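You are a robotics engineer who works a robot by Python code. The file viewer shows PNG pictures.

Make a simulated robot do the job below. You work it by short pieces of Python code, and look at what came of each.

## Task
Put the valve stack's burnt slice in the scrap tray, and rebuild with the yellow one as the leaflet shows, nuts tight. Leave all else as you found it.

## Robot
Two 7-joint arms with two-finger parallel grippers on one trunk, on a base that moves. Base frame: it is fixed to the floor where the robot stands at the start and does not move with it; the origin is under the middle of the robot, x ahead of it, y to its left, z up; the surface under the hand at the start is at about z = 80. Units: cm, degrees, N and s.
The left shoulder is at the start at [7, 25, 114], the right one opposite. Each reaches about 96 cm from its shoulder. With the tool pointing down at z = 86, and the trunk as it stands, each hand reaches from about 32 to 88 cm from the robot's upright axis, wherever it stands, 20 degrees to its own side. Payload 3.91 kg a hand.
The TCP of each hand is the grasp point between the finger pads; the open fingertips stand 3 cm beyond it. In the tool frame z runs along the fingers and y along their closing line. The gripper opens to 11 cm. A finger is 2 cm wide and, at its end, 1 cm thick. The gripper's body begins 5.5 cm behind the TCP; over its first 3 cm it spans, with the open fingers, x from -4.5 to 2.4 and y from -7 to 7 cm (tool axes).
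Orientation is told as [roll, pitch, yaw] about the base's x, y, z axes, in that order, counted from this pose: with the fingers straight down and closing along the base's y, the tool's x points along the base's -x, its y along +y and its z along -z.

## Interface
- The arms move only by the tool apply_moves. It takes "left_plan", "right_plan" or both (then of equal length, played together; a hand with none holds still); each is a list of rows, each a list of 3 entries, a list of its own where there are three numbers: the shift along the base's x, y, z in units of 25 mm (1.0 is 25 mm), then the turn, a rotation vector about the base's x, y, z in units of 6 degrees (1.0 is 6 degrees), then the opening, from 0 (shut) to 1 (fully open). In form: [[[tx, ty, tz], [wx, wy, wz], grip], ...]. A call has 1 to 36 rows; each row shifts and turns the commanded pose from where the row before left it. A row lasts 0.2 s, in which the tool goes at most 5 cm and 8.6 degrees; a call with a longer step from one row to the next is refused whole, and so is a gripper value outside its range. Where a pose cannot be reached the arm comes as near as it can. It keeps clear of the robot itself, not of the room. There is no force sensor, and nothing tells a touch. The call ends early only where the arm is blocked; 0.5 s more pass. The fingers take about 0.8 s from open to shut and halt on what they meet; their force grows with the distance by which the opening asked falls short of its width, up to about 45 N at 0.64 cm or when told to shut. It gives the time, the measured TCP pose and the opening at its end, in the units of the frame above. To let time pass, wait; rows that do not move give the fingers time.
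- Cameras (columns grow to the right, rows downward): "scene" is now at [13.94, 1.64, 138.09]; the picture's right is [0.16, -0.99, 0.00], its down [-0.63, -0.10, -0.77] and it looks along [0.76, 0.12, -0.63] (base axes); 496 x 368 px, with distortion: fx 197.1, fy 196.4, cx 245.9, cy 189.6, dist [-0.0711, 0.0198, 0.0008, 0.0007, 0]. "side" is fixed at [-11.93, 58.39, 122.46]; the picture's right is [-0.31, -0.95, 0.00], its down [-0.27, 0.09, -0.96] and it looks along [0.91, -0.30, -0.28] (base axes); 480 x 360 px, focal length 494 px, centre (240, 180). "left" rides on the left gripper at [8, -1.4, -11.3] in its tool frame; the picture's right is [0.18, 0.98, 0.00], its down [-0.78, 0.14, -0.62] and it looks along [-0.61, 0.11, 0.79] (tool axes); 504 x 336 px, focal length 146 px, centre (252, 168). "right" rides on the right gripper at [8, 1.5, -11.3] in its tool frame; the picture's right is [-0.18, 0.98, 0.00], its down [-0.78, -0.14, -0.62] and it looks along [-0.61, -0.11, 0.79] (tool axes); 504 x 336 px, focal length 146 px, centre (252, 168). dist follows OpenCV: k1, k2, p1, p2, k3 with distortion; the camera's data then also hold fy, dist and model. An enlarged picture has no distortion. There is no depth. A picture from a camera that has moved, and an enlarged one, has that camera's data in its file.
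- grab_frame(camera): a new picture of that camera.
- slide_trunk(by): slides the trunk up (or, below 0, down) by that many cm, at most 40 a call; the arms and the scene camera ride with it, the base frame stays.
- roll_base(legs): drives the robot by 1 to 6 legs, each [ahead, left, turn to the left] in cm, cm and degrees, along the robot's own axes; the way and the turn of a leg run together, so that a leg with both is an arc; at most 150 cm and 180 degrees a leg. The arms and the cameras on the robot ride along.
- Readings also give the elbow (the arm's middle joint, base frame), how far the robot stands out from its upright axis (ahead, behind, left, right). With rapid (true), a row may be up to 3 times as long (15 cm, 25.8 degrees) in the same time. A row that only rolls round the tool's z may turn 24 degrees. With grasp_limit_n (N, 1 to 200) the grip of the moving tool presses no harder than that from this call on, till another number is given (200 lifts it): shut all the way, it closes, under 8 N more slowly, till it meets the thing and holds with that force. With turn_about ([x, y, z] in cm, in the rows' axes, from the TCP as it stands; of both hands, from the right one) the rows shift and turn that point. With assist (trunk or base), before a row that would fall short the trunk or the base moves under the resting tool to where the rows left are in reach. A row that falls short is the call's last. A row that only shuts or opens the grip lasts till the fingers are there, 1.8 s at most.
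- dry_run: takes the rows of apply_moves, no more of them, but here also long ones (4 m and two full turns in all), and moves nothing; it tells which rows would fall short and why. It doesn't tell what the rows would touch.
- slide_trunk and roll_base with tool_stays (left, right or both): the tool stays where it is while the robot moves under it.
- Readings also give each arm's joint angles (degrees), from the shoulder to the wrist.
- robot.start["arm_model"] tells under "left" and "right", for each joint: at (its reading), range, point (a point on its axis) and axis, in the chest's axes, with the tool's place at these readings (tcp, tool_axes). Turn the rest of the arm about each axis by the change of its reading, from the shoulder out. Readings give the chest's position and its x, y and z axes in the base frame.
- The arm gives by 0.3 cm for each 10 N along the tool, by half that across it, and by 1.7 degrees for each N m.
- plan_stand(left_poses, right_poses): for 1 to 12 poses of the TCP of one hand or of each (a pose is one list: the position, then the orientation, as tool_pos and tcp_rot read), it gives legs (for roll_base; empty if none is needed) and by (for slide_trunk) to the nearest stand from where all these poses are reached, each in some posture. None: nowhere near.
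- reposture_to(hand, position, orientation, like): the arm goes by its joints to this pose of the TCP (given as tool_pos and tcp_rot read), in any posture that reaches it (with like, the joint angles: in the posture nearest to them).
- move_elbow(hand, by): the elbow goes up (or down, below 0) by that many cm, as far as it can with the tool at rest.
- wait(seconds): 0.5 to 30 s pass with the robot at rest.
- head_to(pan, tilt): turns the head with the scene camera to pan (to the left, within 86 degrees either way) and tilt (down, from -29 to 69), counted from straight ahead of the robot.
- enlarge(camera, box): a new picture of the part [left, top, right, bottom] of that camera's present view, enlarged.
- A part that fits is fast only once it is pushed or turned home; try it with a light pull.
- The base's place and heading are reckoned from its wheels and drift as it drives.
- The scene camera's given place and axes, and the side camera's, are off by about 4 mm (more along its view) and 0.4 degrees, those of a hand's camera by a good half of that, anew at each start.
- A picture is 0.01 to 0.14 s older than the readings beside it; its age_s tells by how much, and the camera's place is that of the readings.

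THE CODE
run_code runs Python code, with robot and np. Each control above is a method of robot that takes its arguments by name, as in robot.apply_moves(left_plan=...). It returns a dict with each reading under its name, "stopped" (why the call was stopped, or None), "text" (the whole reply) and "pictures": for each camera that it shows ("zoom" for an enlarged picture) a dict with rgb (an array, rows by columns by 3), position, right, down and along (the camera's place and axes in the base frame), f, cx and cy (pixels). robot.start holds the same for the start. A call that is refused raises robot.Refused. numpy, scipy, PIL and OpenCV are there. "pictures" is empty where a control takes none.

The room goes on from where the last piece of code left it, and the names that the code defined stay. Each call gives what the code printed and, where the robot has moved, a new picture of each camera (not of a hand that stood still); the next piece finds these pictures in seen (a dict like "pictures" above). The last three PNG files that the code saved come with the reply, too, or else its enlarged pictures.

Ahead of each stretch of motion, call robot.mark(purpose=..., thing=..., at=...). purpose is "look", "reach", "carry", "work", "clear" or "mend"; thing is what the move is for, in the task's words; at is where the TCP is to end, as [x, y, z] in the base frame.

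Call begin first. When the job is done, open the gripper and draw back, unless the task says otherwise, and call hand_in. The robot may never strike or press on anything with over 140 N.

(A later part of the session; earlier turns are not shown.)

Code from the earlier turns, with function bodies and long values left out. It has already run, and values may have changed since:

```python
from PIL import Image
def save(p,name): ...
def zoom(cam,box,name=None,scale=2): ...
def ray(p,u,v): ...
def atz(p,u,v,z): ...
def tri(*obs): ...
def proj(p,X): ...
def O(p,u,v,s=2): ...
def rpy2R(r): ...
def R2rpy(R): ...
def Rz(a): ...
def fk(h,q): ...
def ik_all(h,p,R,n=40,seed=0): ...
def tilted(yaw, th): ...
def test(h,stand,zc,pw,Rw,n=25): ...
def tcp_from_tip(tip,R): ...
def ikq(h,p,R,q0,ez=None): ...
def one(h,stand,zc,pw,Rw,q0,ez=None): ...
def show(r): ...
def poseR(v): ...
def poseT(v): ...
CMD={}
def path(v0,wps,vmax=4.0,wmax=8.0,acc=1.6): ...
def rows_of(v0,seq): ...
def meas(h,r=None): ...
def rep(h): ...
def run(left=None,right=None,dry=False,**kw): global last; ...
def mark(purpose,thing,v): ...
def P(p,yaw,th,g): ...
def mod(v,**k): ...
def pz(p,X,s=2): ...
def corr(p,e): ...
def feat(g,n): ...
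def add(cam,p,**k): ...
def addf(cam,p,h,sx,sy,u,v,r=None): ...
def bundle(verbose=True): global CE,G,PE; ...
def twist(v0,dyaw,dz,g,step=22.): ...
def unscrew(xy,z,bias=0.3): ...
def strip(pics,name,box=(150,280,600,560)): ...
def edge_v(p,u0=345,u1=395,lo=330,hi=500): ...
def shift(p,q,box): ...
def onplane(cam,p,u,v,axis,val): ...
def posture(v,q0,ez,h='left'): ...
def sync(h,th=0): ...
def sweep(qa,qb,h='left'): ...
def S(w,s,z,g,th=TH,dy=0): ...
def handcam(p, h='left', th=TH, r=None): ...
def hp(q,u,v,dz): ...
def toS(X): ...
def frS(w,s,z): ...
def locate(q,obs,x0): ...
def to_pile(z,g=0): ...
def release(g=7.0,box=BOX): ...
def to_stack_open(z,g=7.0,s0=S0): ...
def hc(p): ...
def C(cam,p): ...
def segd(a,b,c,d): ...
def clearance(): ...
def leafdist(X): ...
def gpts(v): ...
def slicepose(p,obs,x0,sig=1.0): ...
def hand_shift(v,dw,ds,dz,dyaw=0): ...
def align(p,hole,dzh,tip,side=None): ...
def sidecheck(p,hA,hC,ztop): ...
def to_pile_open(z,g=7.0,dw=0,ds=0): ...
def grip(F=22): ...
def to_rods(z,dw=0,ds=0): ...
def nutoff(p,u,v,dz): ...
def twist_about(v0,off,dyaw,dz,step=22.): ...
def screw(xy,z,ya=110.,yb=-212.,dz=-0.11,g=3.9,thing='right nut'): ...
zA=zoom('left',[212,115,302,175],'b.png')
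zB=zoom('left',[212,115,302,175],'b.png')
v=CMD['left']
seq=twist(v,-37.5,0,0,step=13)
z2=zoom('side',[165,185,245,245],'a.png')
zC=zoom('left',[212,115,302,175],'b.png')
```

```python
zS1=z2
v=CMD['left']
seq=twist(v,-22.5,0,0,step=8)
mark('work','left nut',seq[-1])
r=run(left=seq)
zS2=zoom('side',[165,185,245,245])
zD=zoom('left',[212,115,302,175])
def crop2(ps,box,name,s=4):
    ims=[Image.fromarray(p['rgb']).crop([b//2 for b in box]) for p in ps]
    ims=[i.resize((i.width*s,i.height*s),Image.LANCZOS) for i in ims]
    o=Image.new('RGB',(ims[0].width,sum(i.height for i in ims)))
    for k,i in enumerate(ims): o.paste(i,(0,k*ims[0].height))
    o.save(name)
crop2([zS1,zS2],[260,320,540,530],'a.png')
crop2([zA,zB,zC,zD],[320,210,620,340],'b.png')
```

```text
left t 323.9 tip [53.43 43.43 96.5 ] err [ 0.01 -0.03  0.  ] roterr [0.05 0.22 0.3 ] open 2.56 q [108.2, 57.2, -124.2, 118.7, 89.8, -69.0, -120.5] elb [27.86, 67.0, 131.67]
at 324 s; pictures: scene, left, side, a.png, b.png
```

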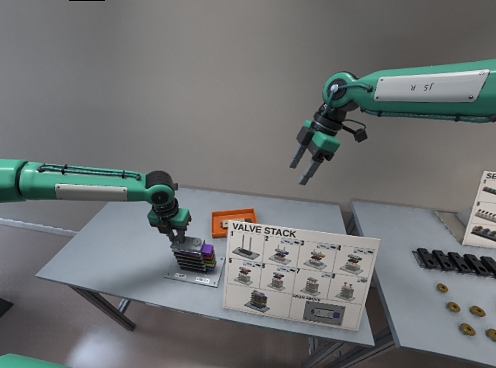

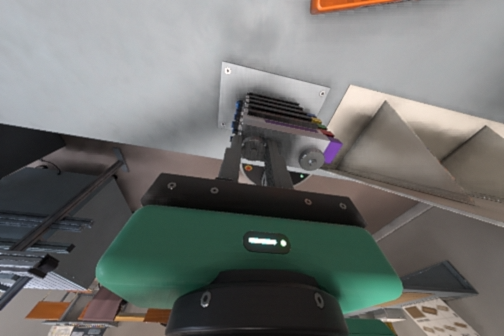

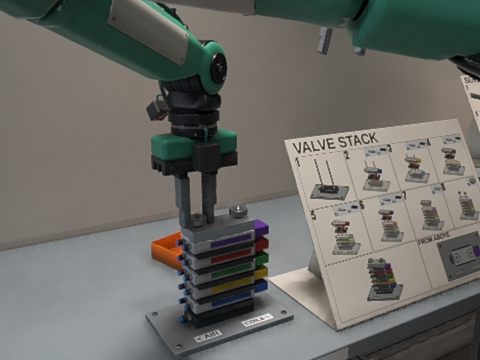

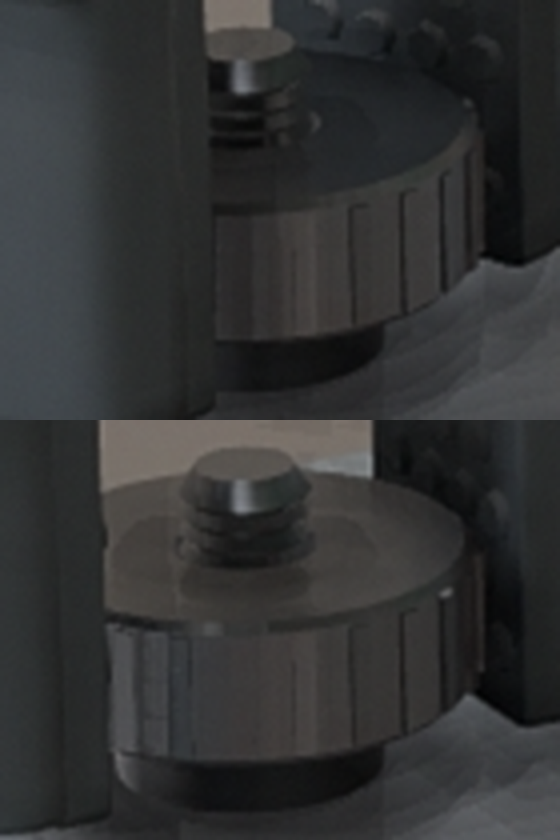

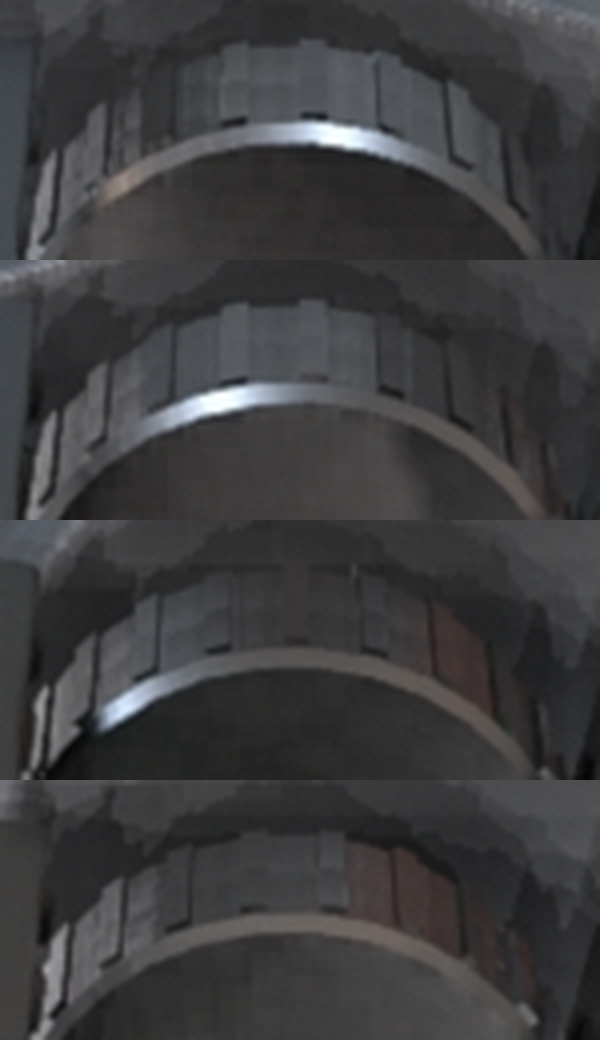

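```python
v=CMD['left']; o=mod(v,g=3.9)
XR=(54.77,36.74)
e=P((*XR,96.55),-95,0,3.9)
hop=path(o,[(mod(o,z=99.4,dyaw=18),1.2,None),(P((*XR,99.4),-115,0,3.9),1.2,None),(e,0,2.0)],vmax=4,wmax=8.2)
for s in hop: print(np.round(s,1))
back=twist(e,70-e[3],0,3.9,step=23.5)
mark('reach','right nut',e)
r=run(left=[o]+hop+back)
z2=zoom('side',[190,180,270,240],'a.png')
z=zoom('left',[212,115,302,175],'b.png')
```

```text
[  53.4   43.5   96.9 -164.9    0.     3.9]
[  53.4   43.5   97.8 -159.2    0.     3.9]
[  53.4   43.5   99.1 -151.3    0.     3.9]
[  53.7   42.3   99.4 -143.3    0.     3.9]
[  54.    40.7   99.4 -135.3    0.     3.9]
[  54.3   39.1   99.4 -127.3    0.     3.9]
[  54.6   37.6   99.4 -119.3    0.     3.9]
[  54.8   36.7   99.1 -113.2    0.     3.9]
[  54.8   36.7   98.6 -109.2    0.     3.9]
[  54.8   36.7   98.  -105.2    0.     3.9]
[  54.8   36.7   97.4 -101.2    0.     3.9]
[ 54.8  36.7  96.9 -97.2   0.    3.9]
[ 54.8  36.7  96.6 -95.    0.    3.9]
left t 329.0 tip [54.74 36.66 96.45] err [-0.03 -0.08 -0.1 ] roterr [ 0.03 -0.22 -0.  ] open 3.97 q [107.6, 47.4, -123.4, 119.5, 90.3, -66.7, 126.7] elb [33.68, 63.67, 133.61]
at 329 s; pictures: scene, left, side, a.png, b.png
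```

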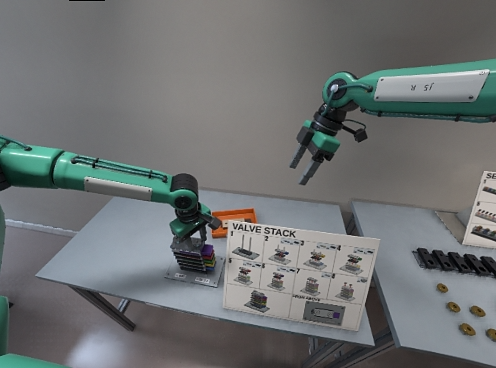

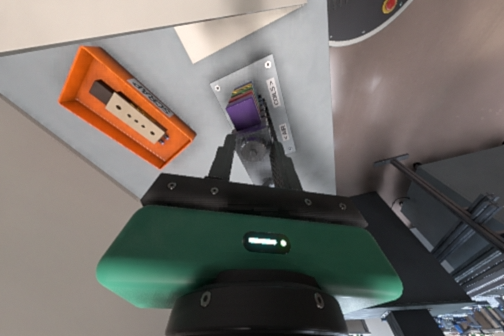

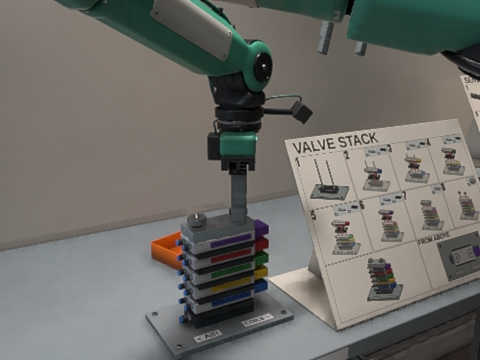

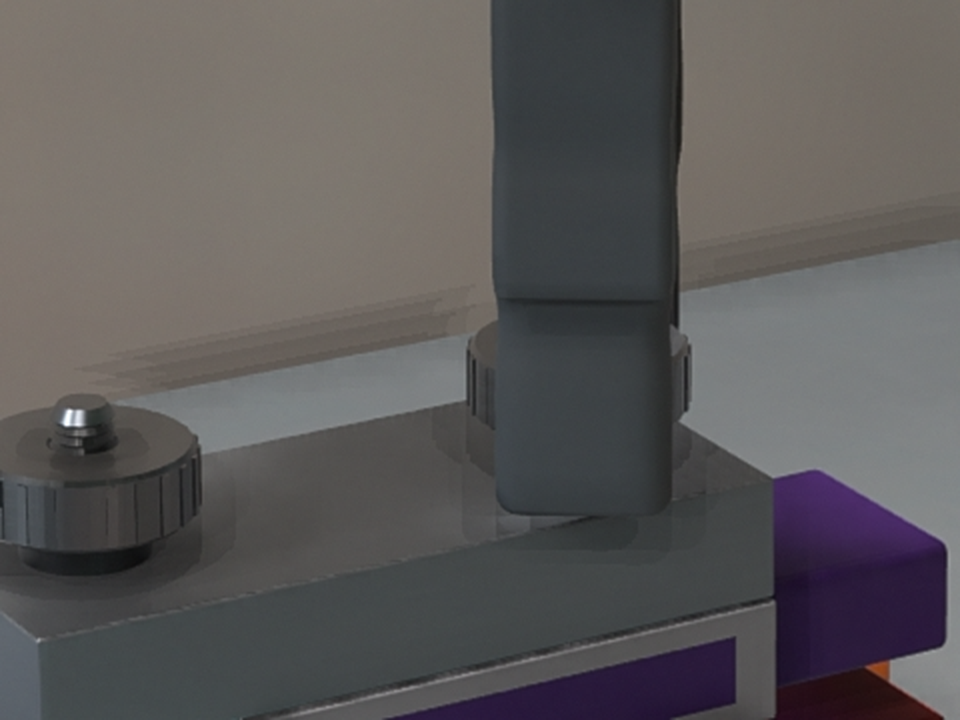

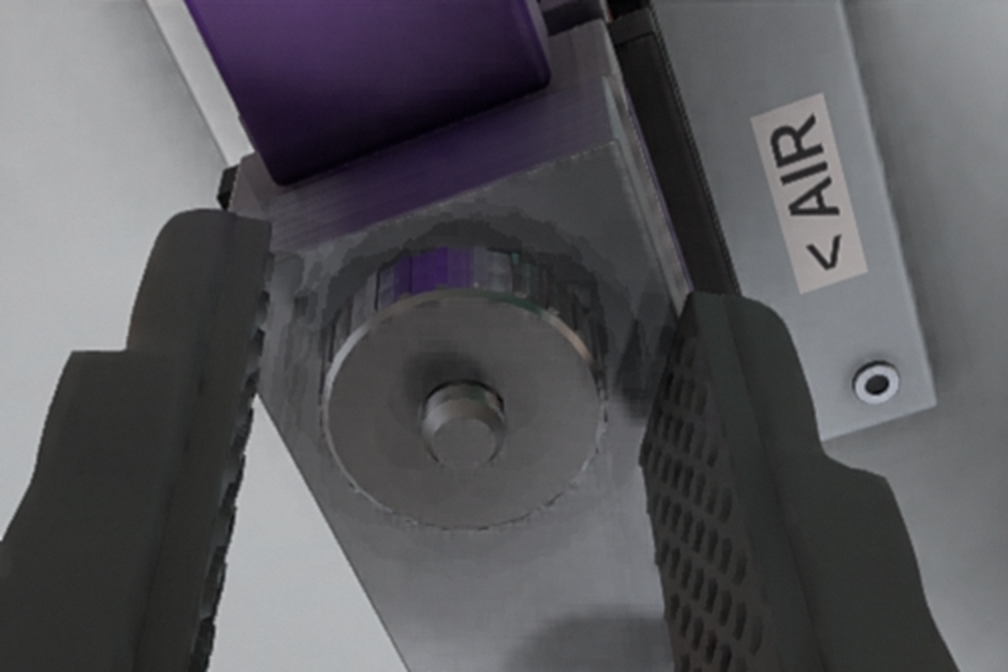

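```python
v=CMD['left']; c=mod(v,g=0)
seq=twist(c,-165,-0.05,0,step=23.5); seq+=twist(seq[-1],-65,0,0,step=13)
mark('work','right nut',seq[-1])
r=run(left=[c]+seq)
zR1=zoom('side',[200,180,280,240],'a.png')
zH1=zoom('left',[212,115,302,175],'b.png')
```

```text
left t 332.5 tip [54.55 36.85 96.42] err [-0.22  0.11 -0.08] roterr [-0.16  0.15  0.4 ] open 2.58 q [106.4, 47.7, -122.6, 119.2, 89.9, -67.0, -103.3] elb [33.98, 63.43, 133.12]
at 332 s; pictures: scene, left, side, a.png, b.png
```

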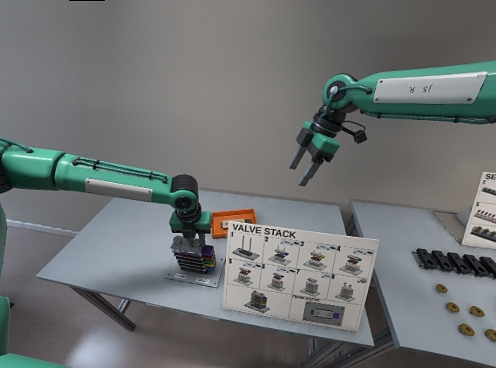

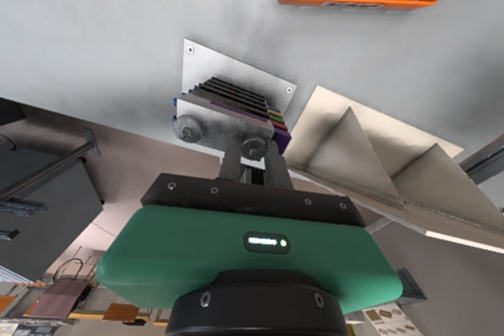

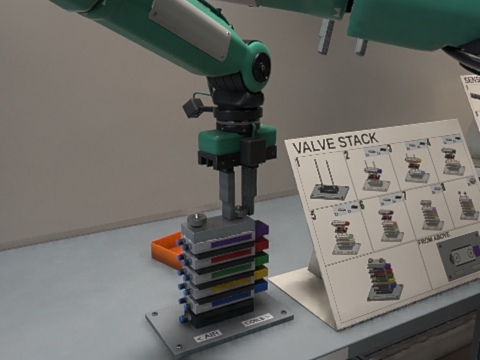

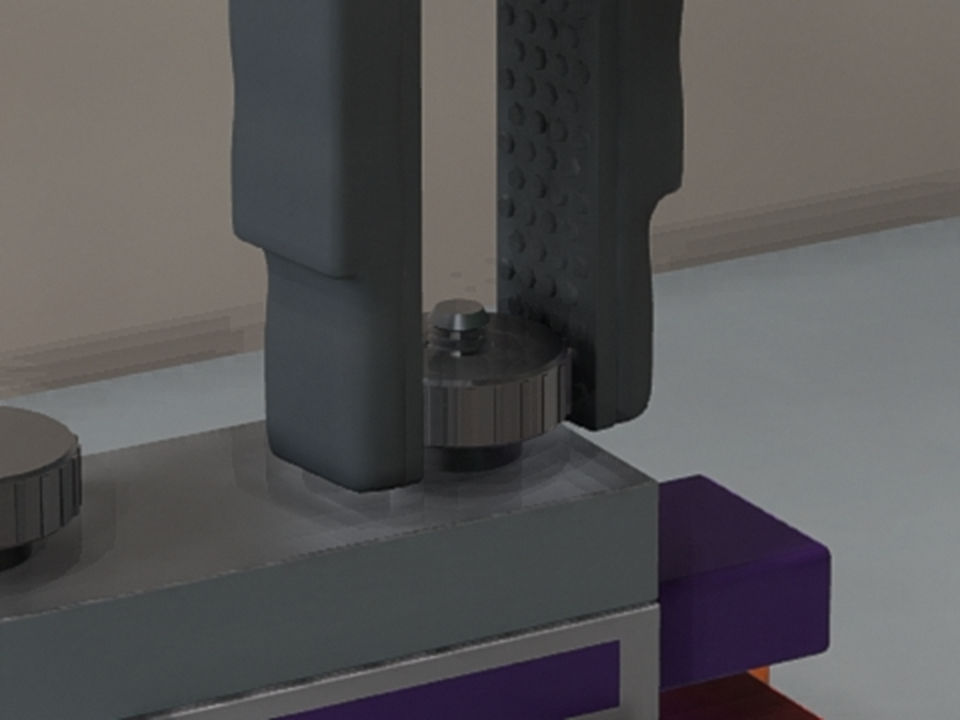

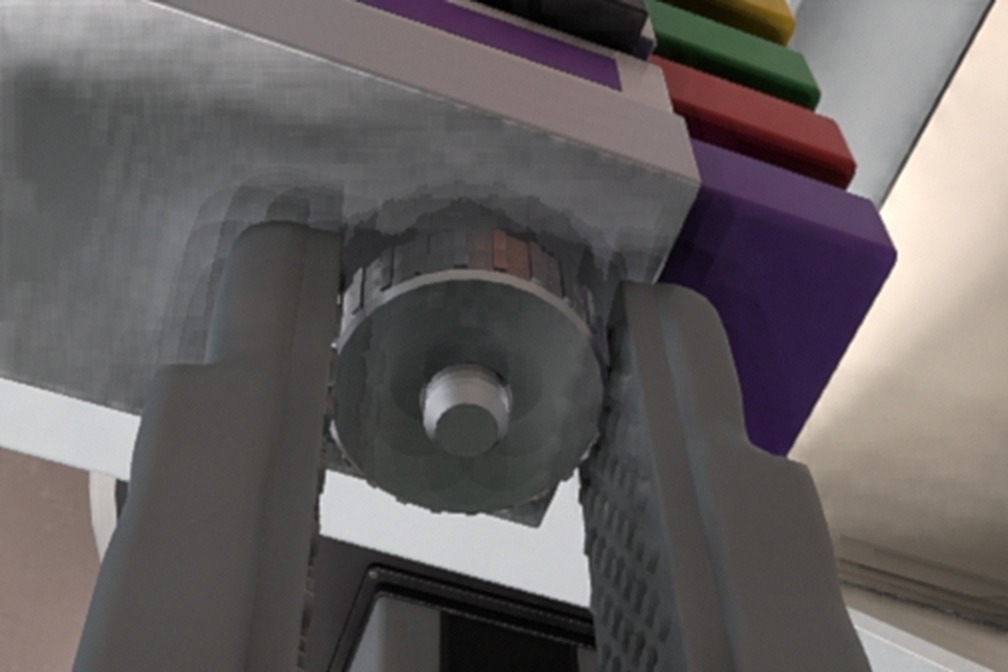

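```python
v=CMD['left']
seq=twist(v,-22.5,0,0,step=8)
mark('work','right nut',seq[-1])
r=run(left=seq)
zR2=zoom('side',[200,180,280,240])
zH2=zoom('left',[212,115,302,175])
crop2([zR1,zR2],[330,280,610,490],'a.png')
crop2([zH1,zH2],[320,210,620,340],'b.png')
```

```text
left t 333.4 tip [54.54 36.87 96.4 ] err [-0.23  0.13 -0.1 ] roterr [ 0.2  -0.11  0.3 ] open 2.67 q [105.7, 47.9, -121.7, 119.4, 89.1, -67.7, -125.4] elb [33.44, 64.09, 132.99]
at 333 s; pictures: scene, left, side, a.png, b.png
```

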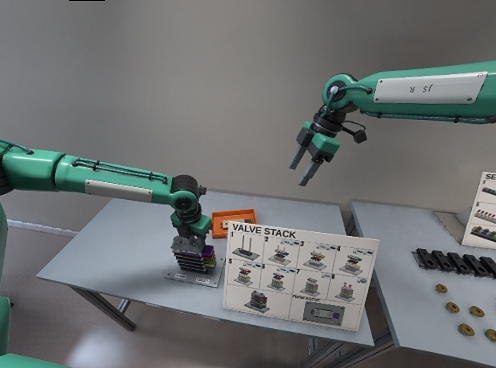

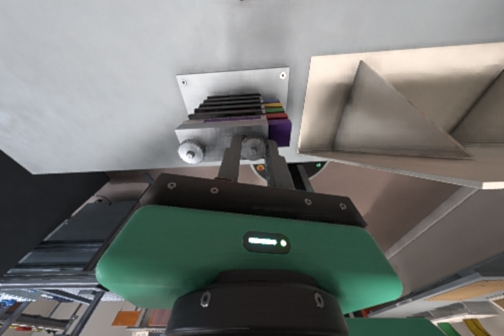

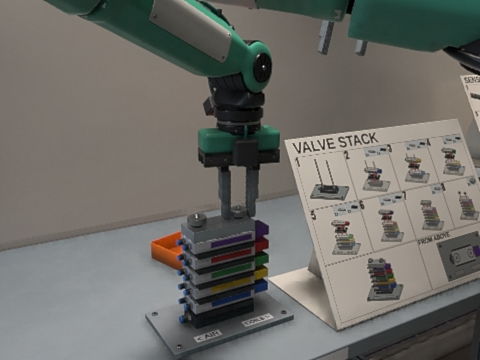

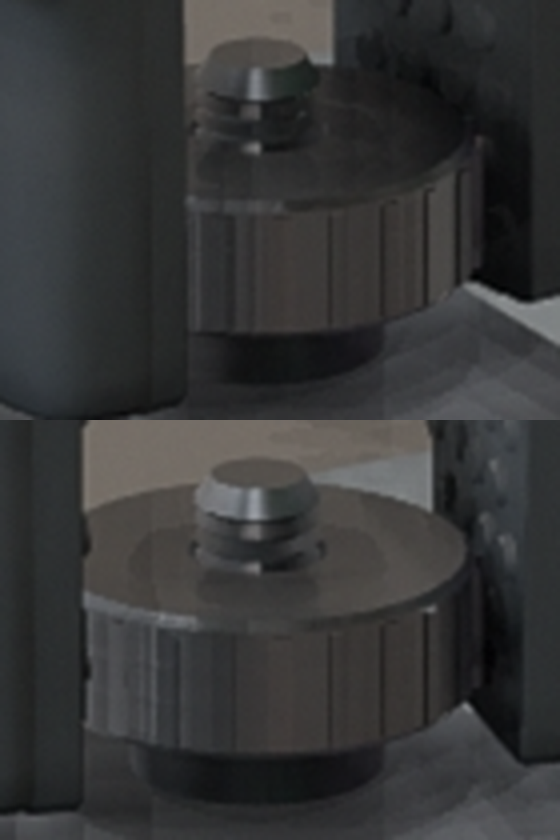

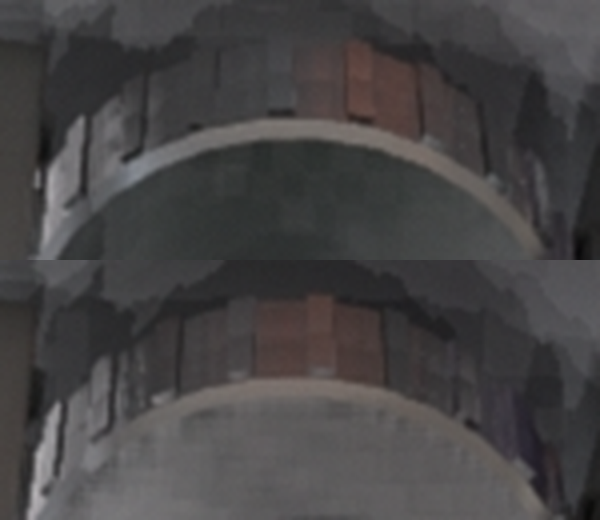

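```python
zL=zoom('side',[165,185,245,245],'a.png')
zS=zoom('side',[140,195,320,360],'b.png')
crop2([zS2,zL],[260,320,540,530],'c.png')
```

```text
at 333 s; pictures: a.png, b.png, c.png
```

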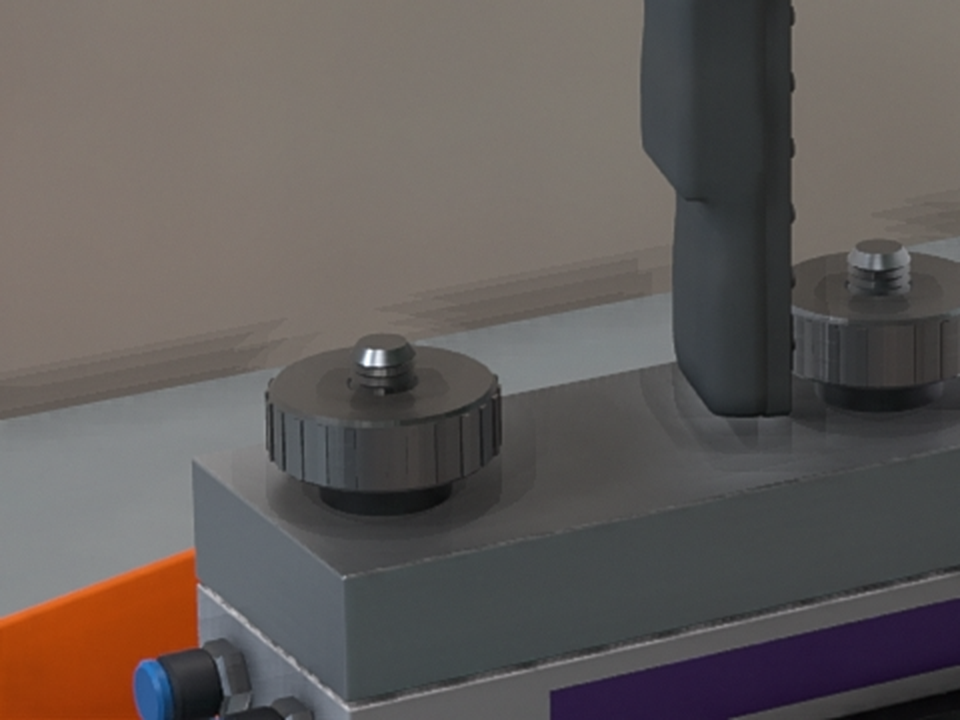

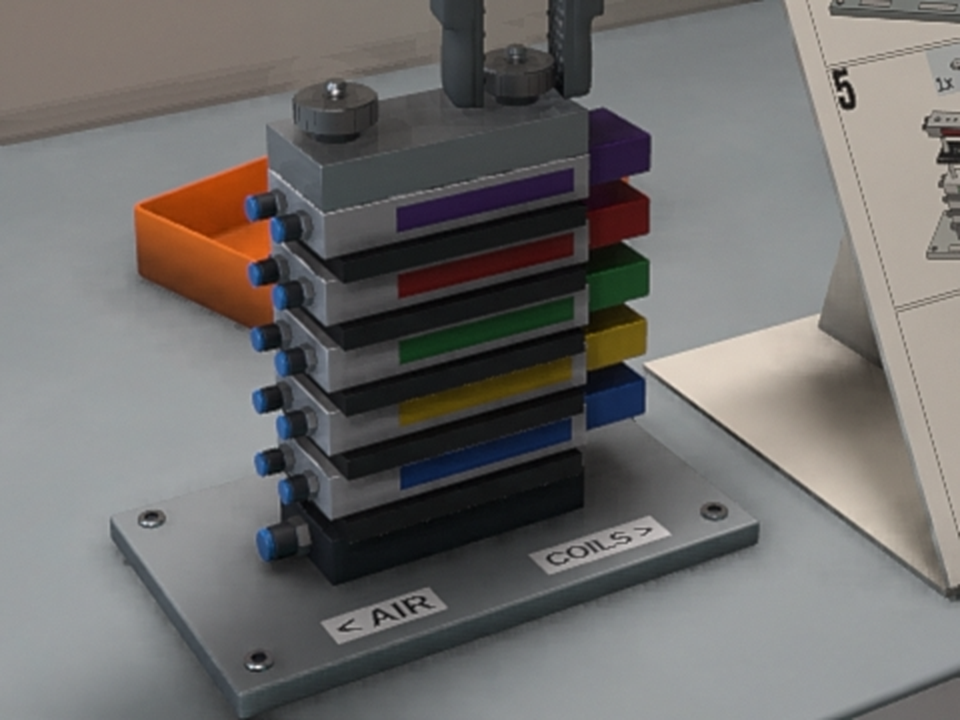

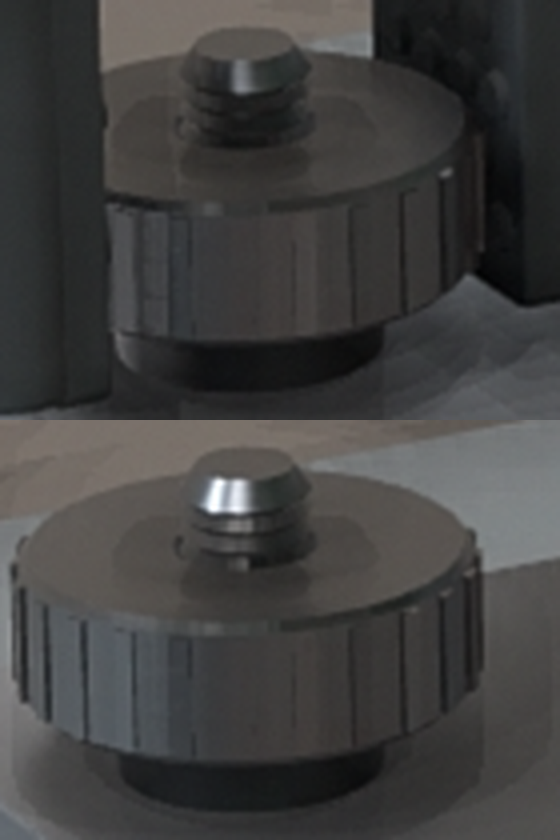

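```python
v=CMD['left']; o=mod(v,g=4.2)
end=P((47,48,112),-160,0,8.0)
seq=[o]+path(o,[(mod(o,z=103),3,None),(end,0,None)],vmax=4,wmax=8)
r=run(left=seq,dry=True)
if 'every row is in reach' in r['text']:
    mark('clear','right nut',end)
    r=run(left=seq)
    zS=zoom('side',[140,195,320,360],'a.png')
    zT=zoom('scene',[155,195,275,290],'b.png')
    zN=zoom('side',[170,190,280,272],'c.png')
```

```text
9 rows; every row is in reach
left t 336.2 tip [ 46.86  48.06 111.73] err [-0.14  0.06 -0.27] roterr [-0.25 -0.2  -0.1 ] open 7.94 q [128.5, 72.4, -119.5, 126.0, 103.1, -89.4, -121.5] elb [16.29, 69.51, 133.57]
at 336 s; pictures: scene, left, side, a.png, b.png, c.png
```

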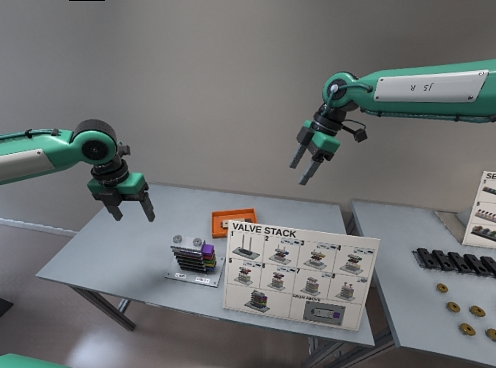

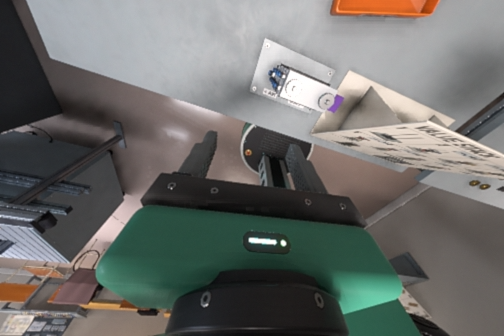

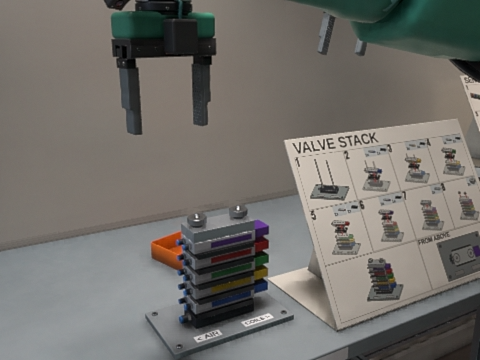

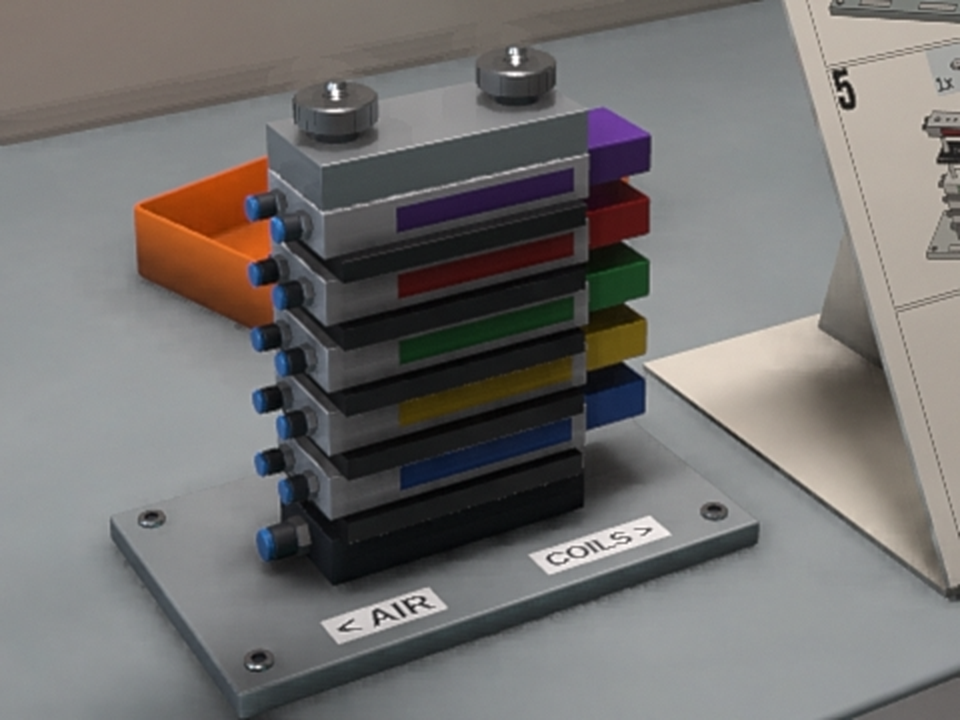

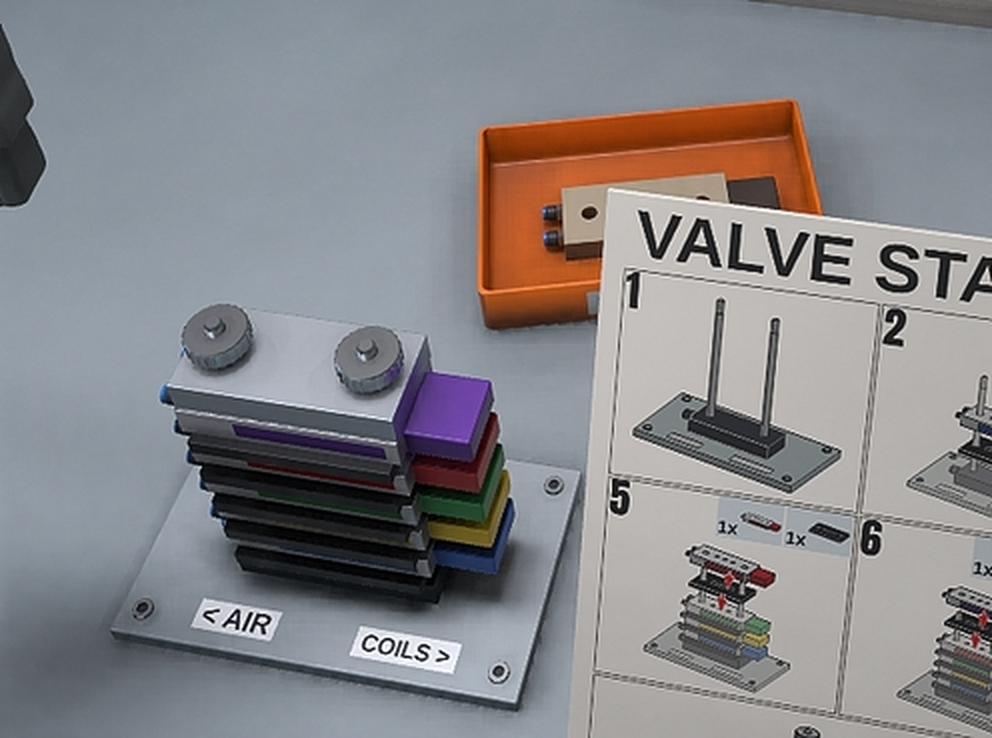

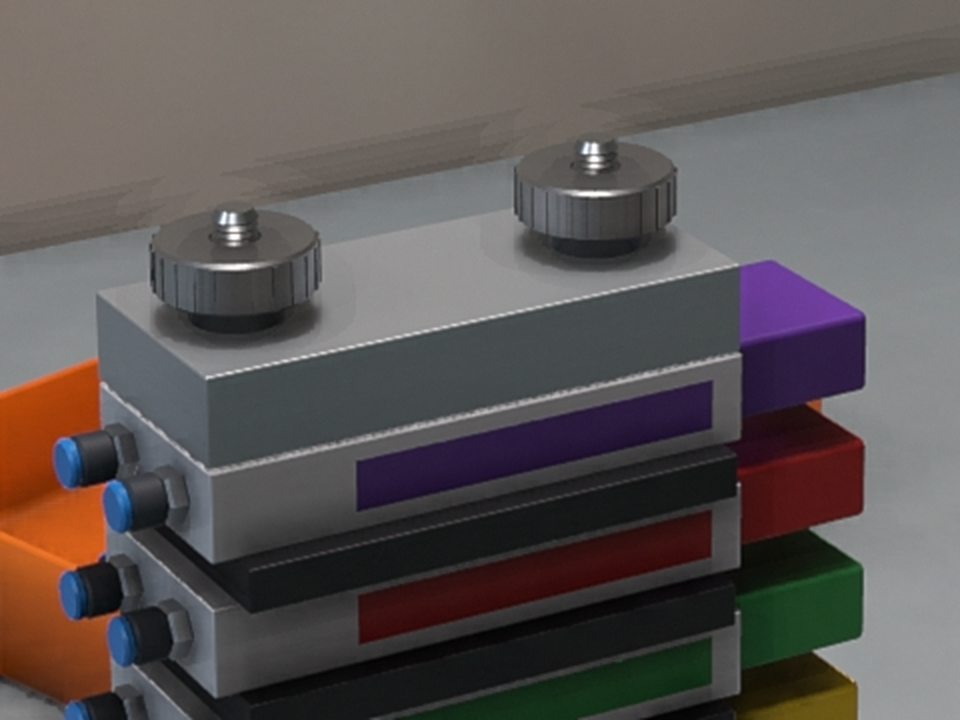

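```python
p0=robot.start['pictures']['side']['rgb']; p1=robot.grab_frame(camera='side')['pictures']['side']['rgb']
im=Image.fromarray(np.vstack([p0[100:],p1[100:]])).resize((960,1040),Image.LANCZOS); im.save('a.png')
z=zoom('side',[340,240,440,315],'b.png')
```

```text
at 336 s; pictures: a.png, b.png
```

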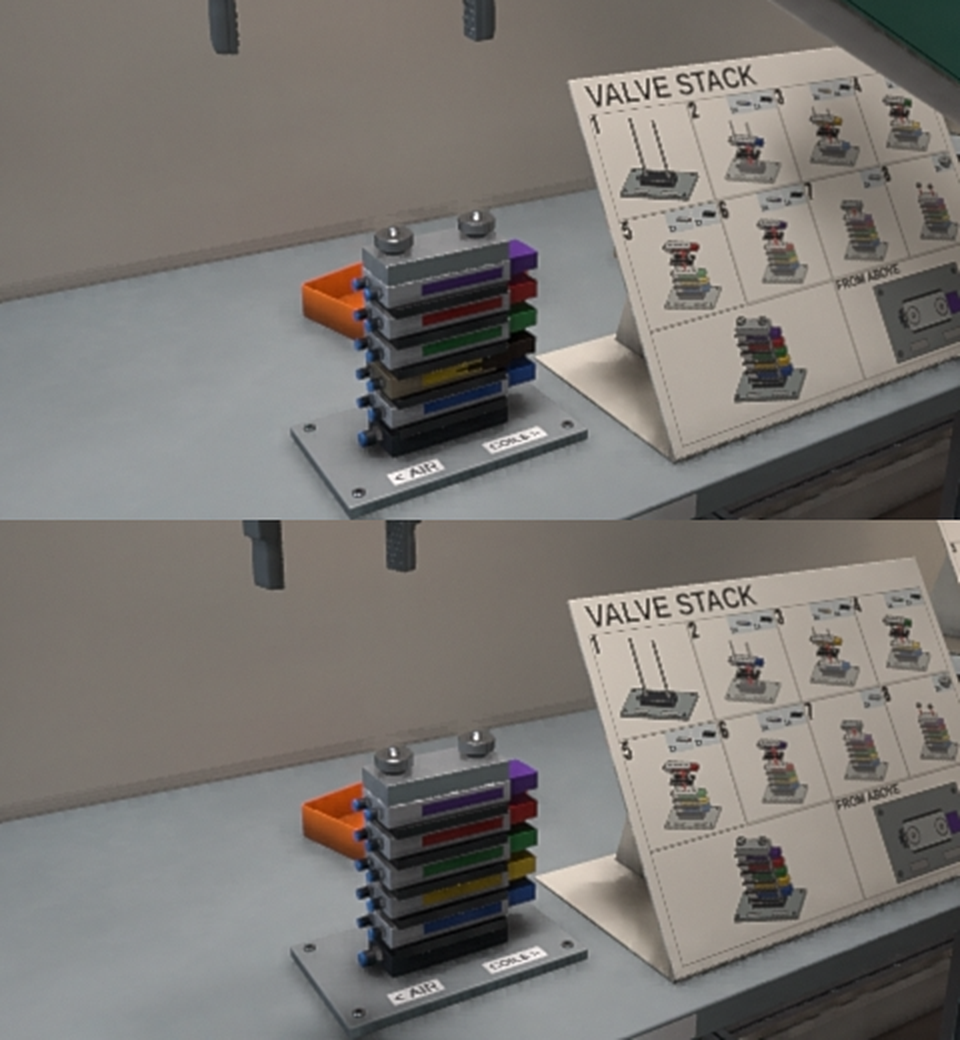

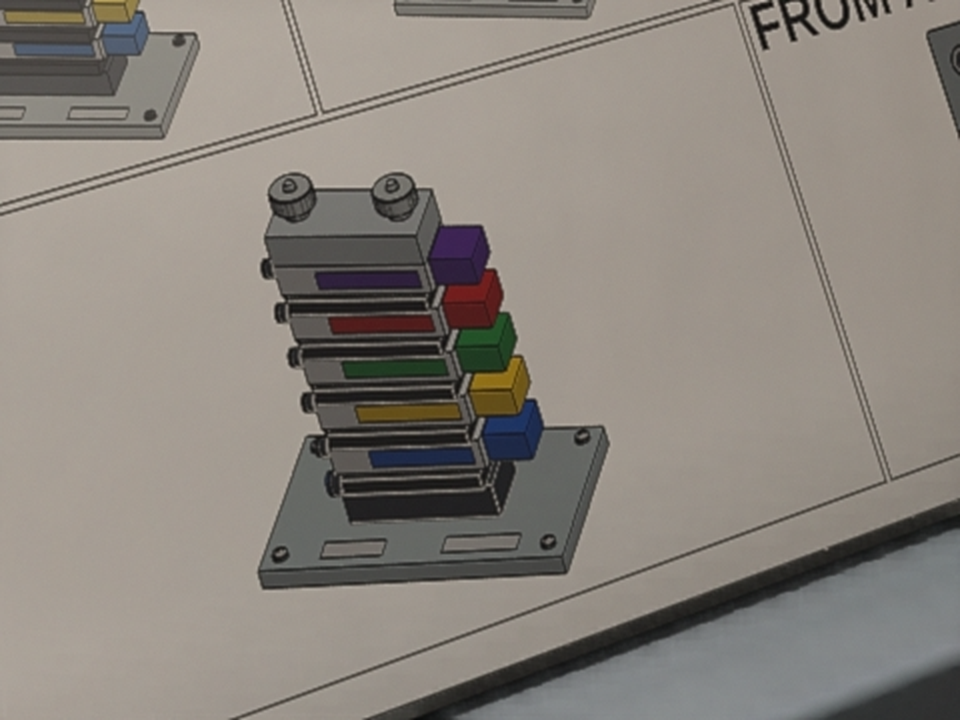

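Request:
hand_in()

```text
Handed in.
```

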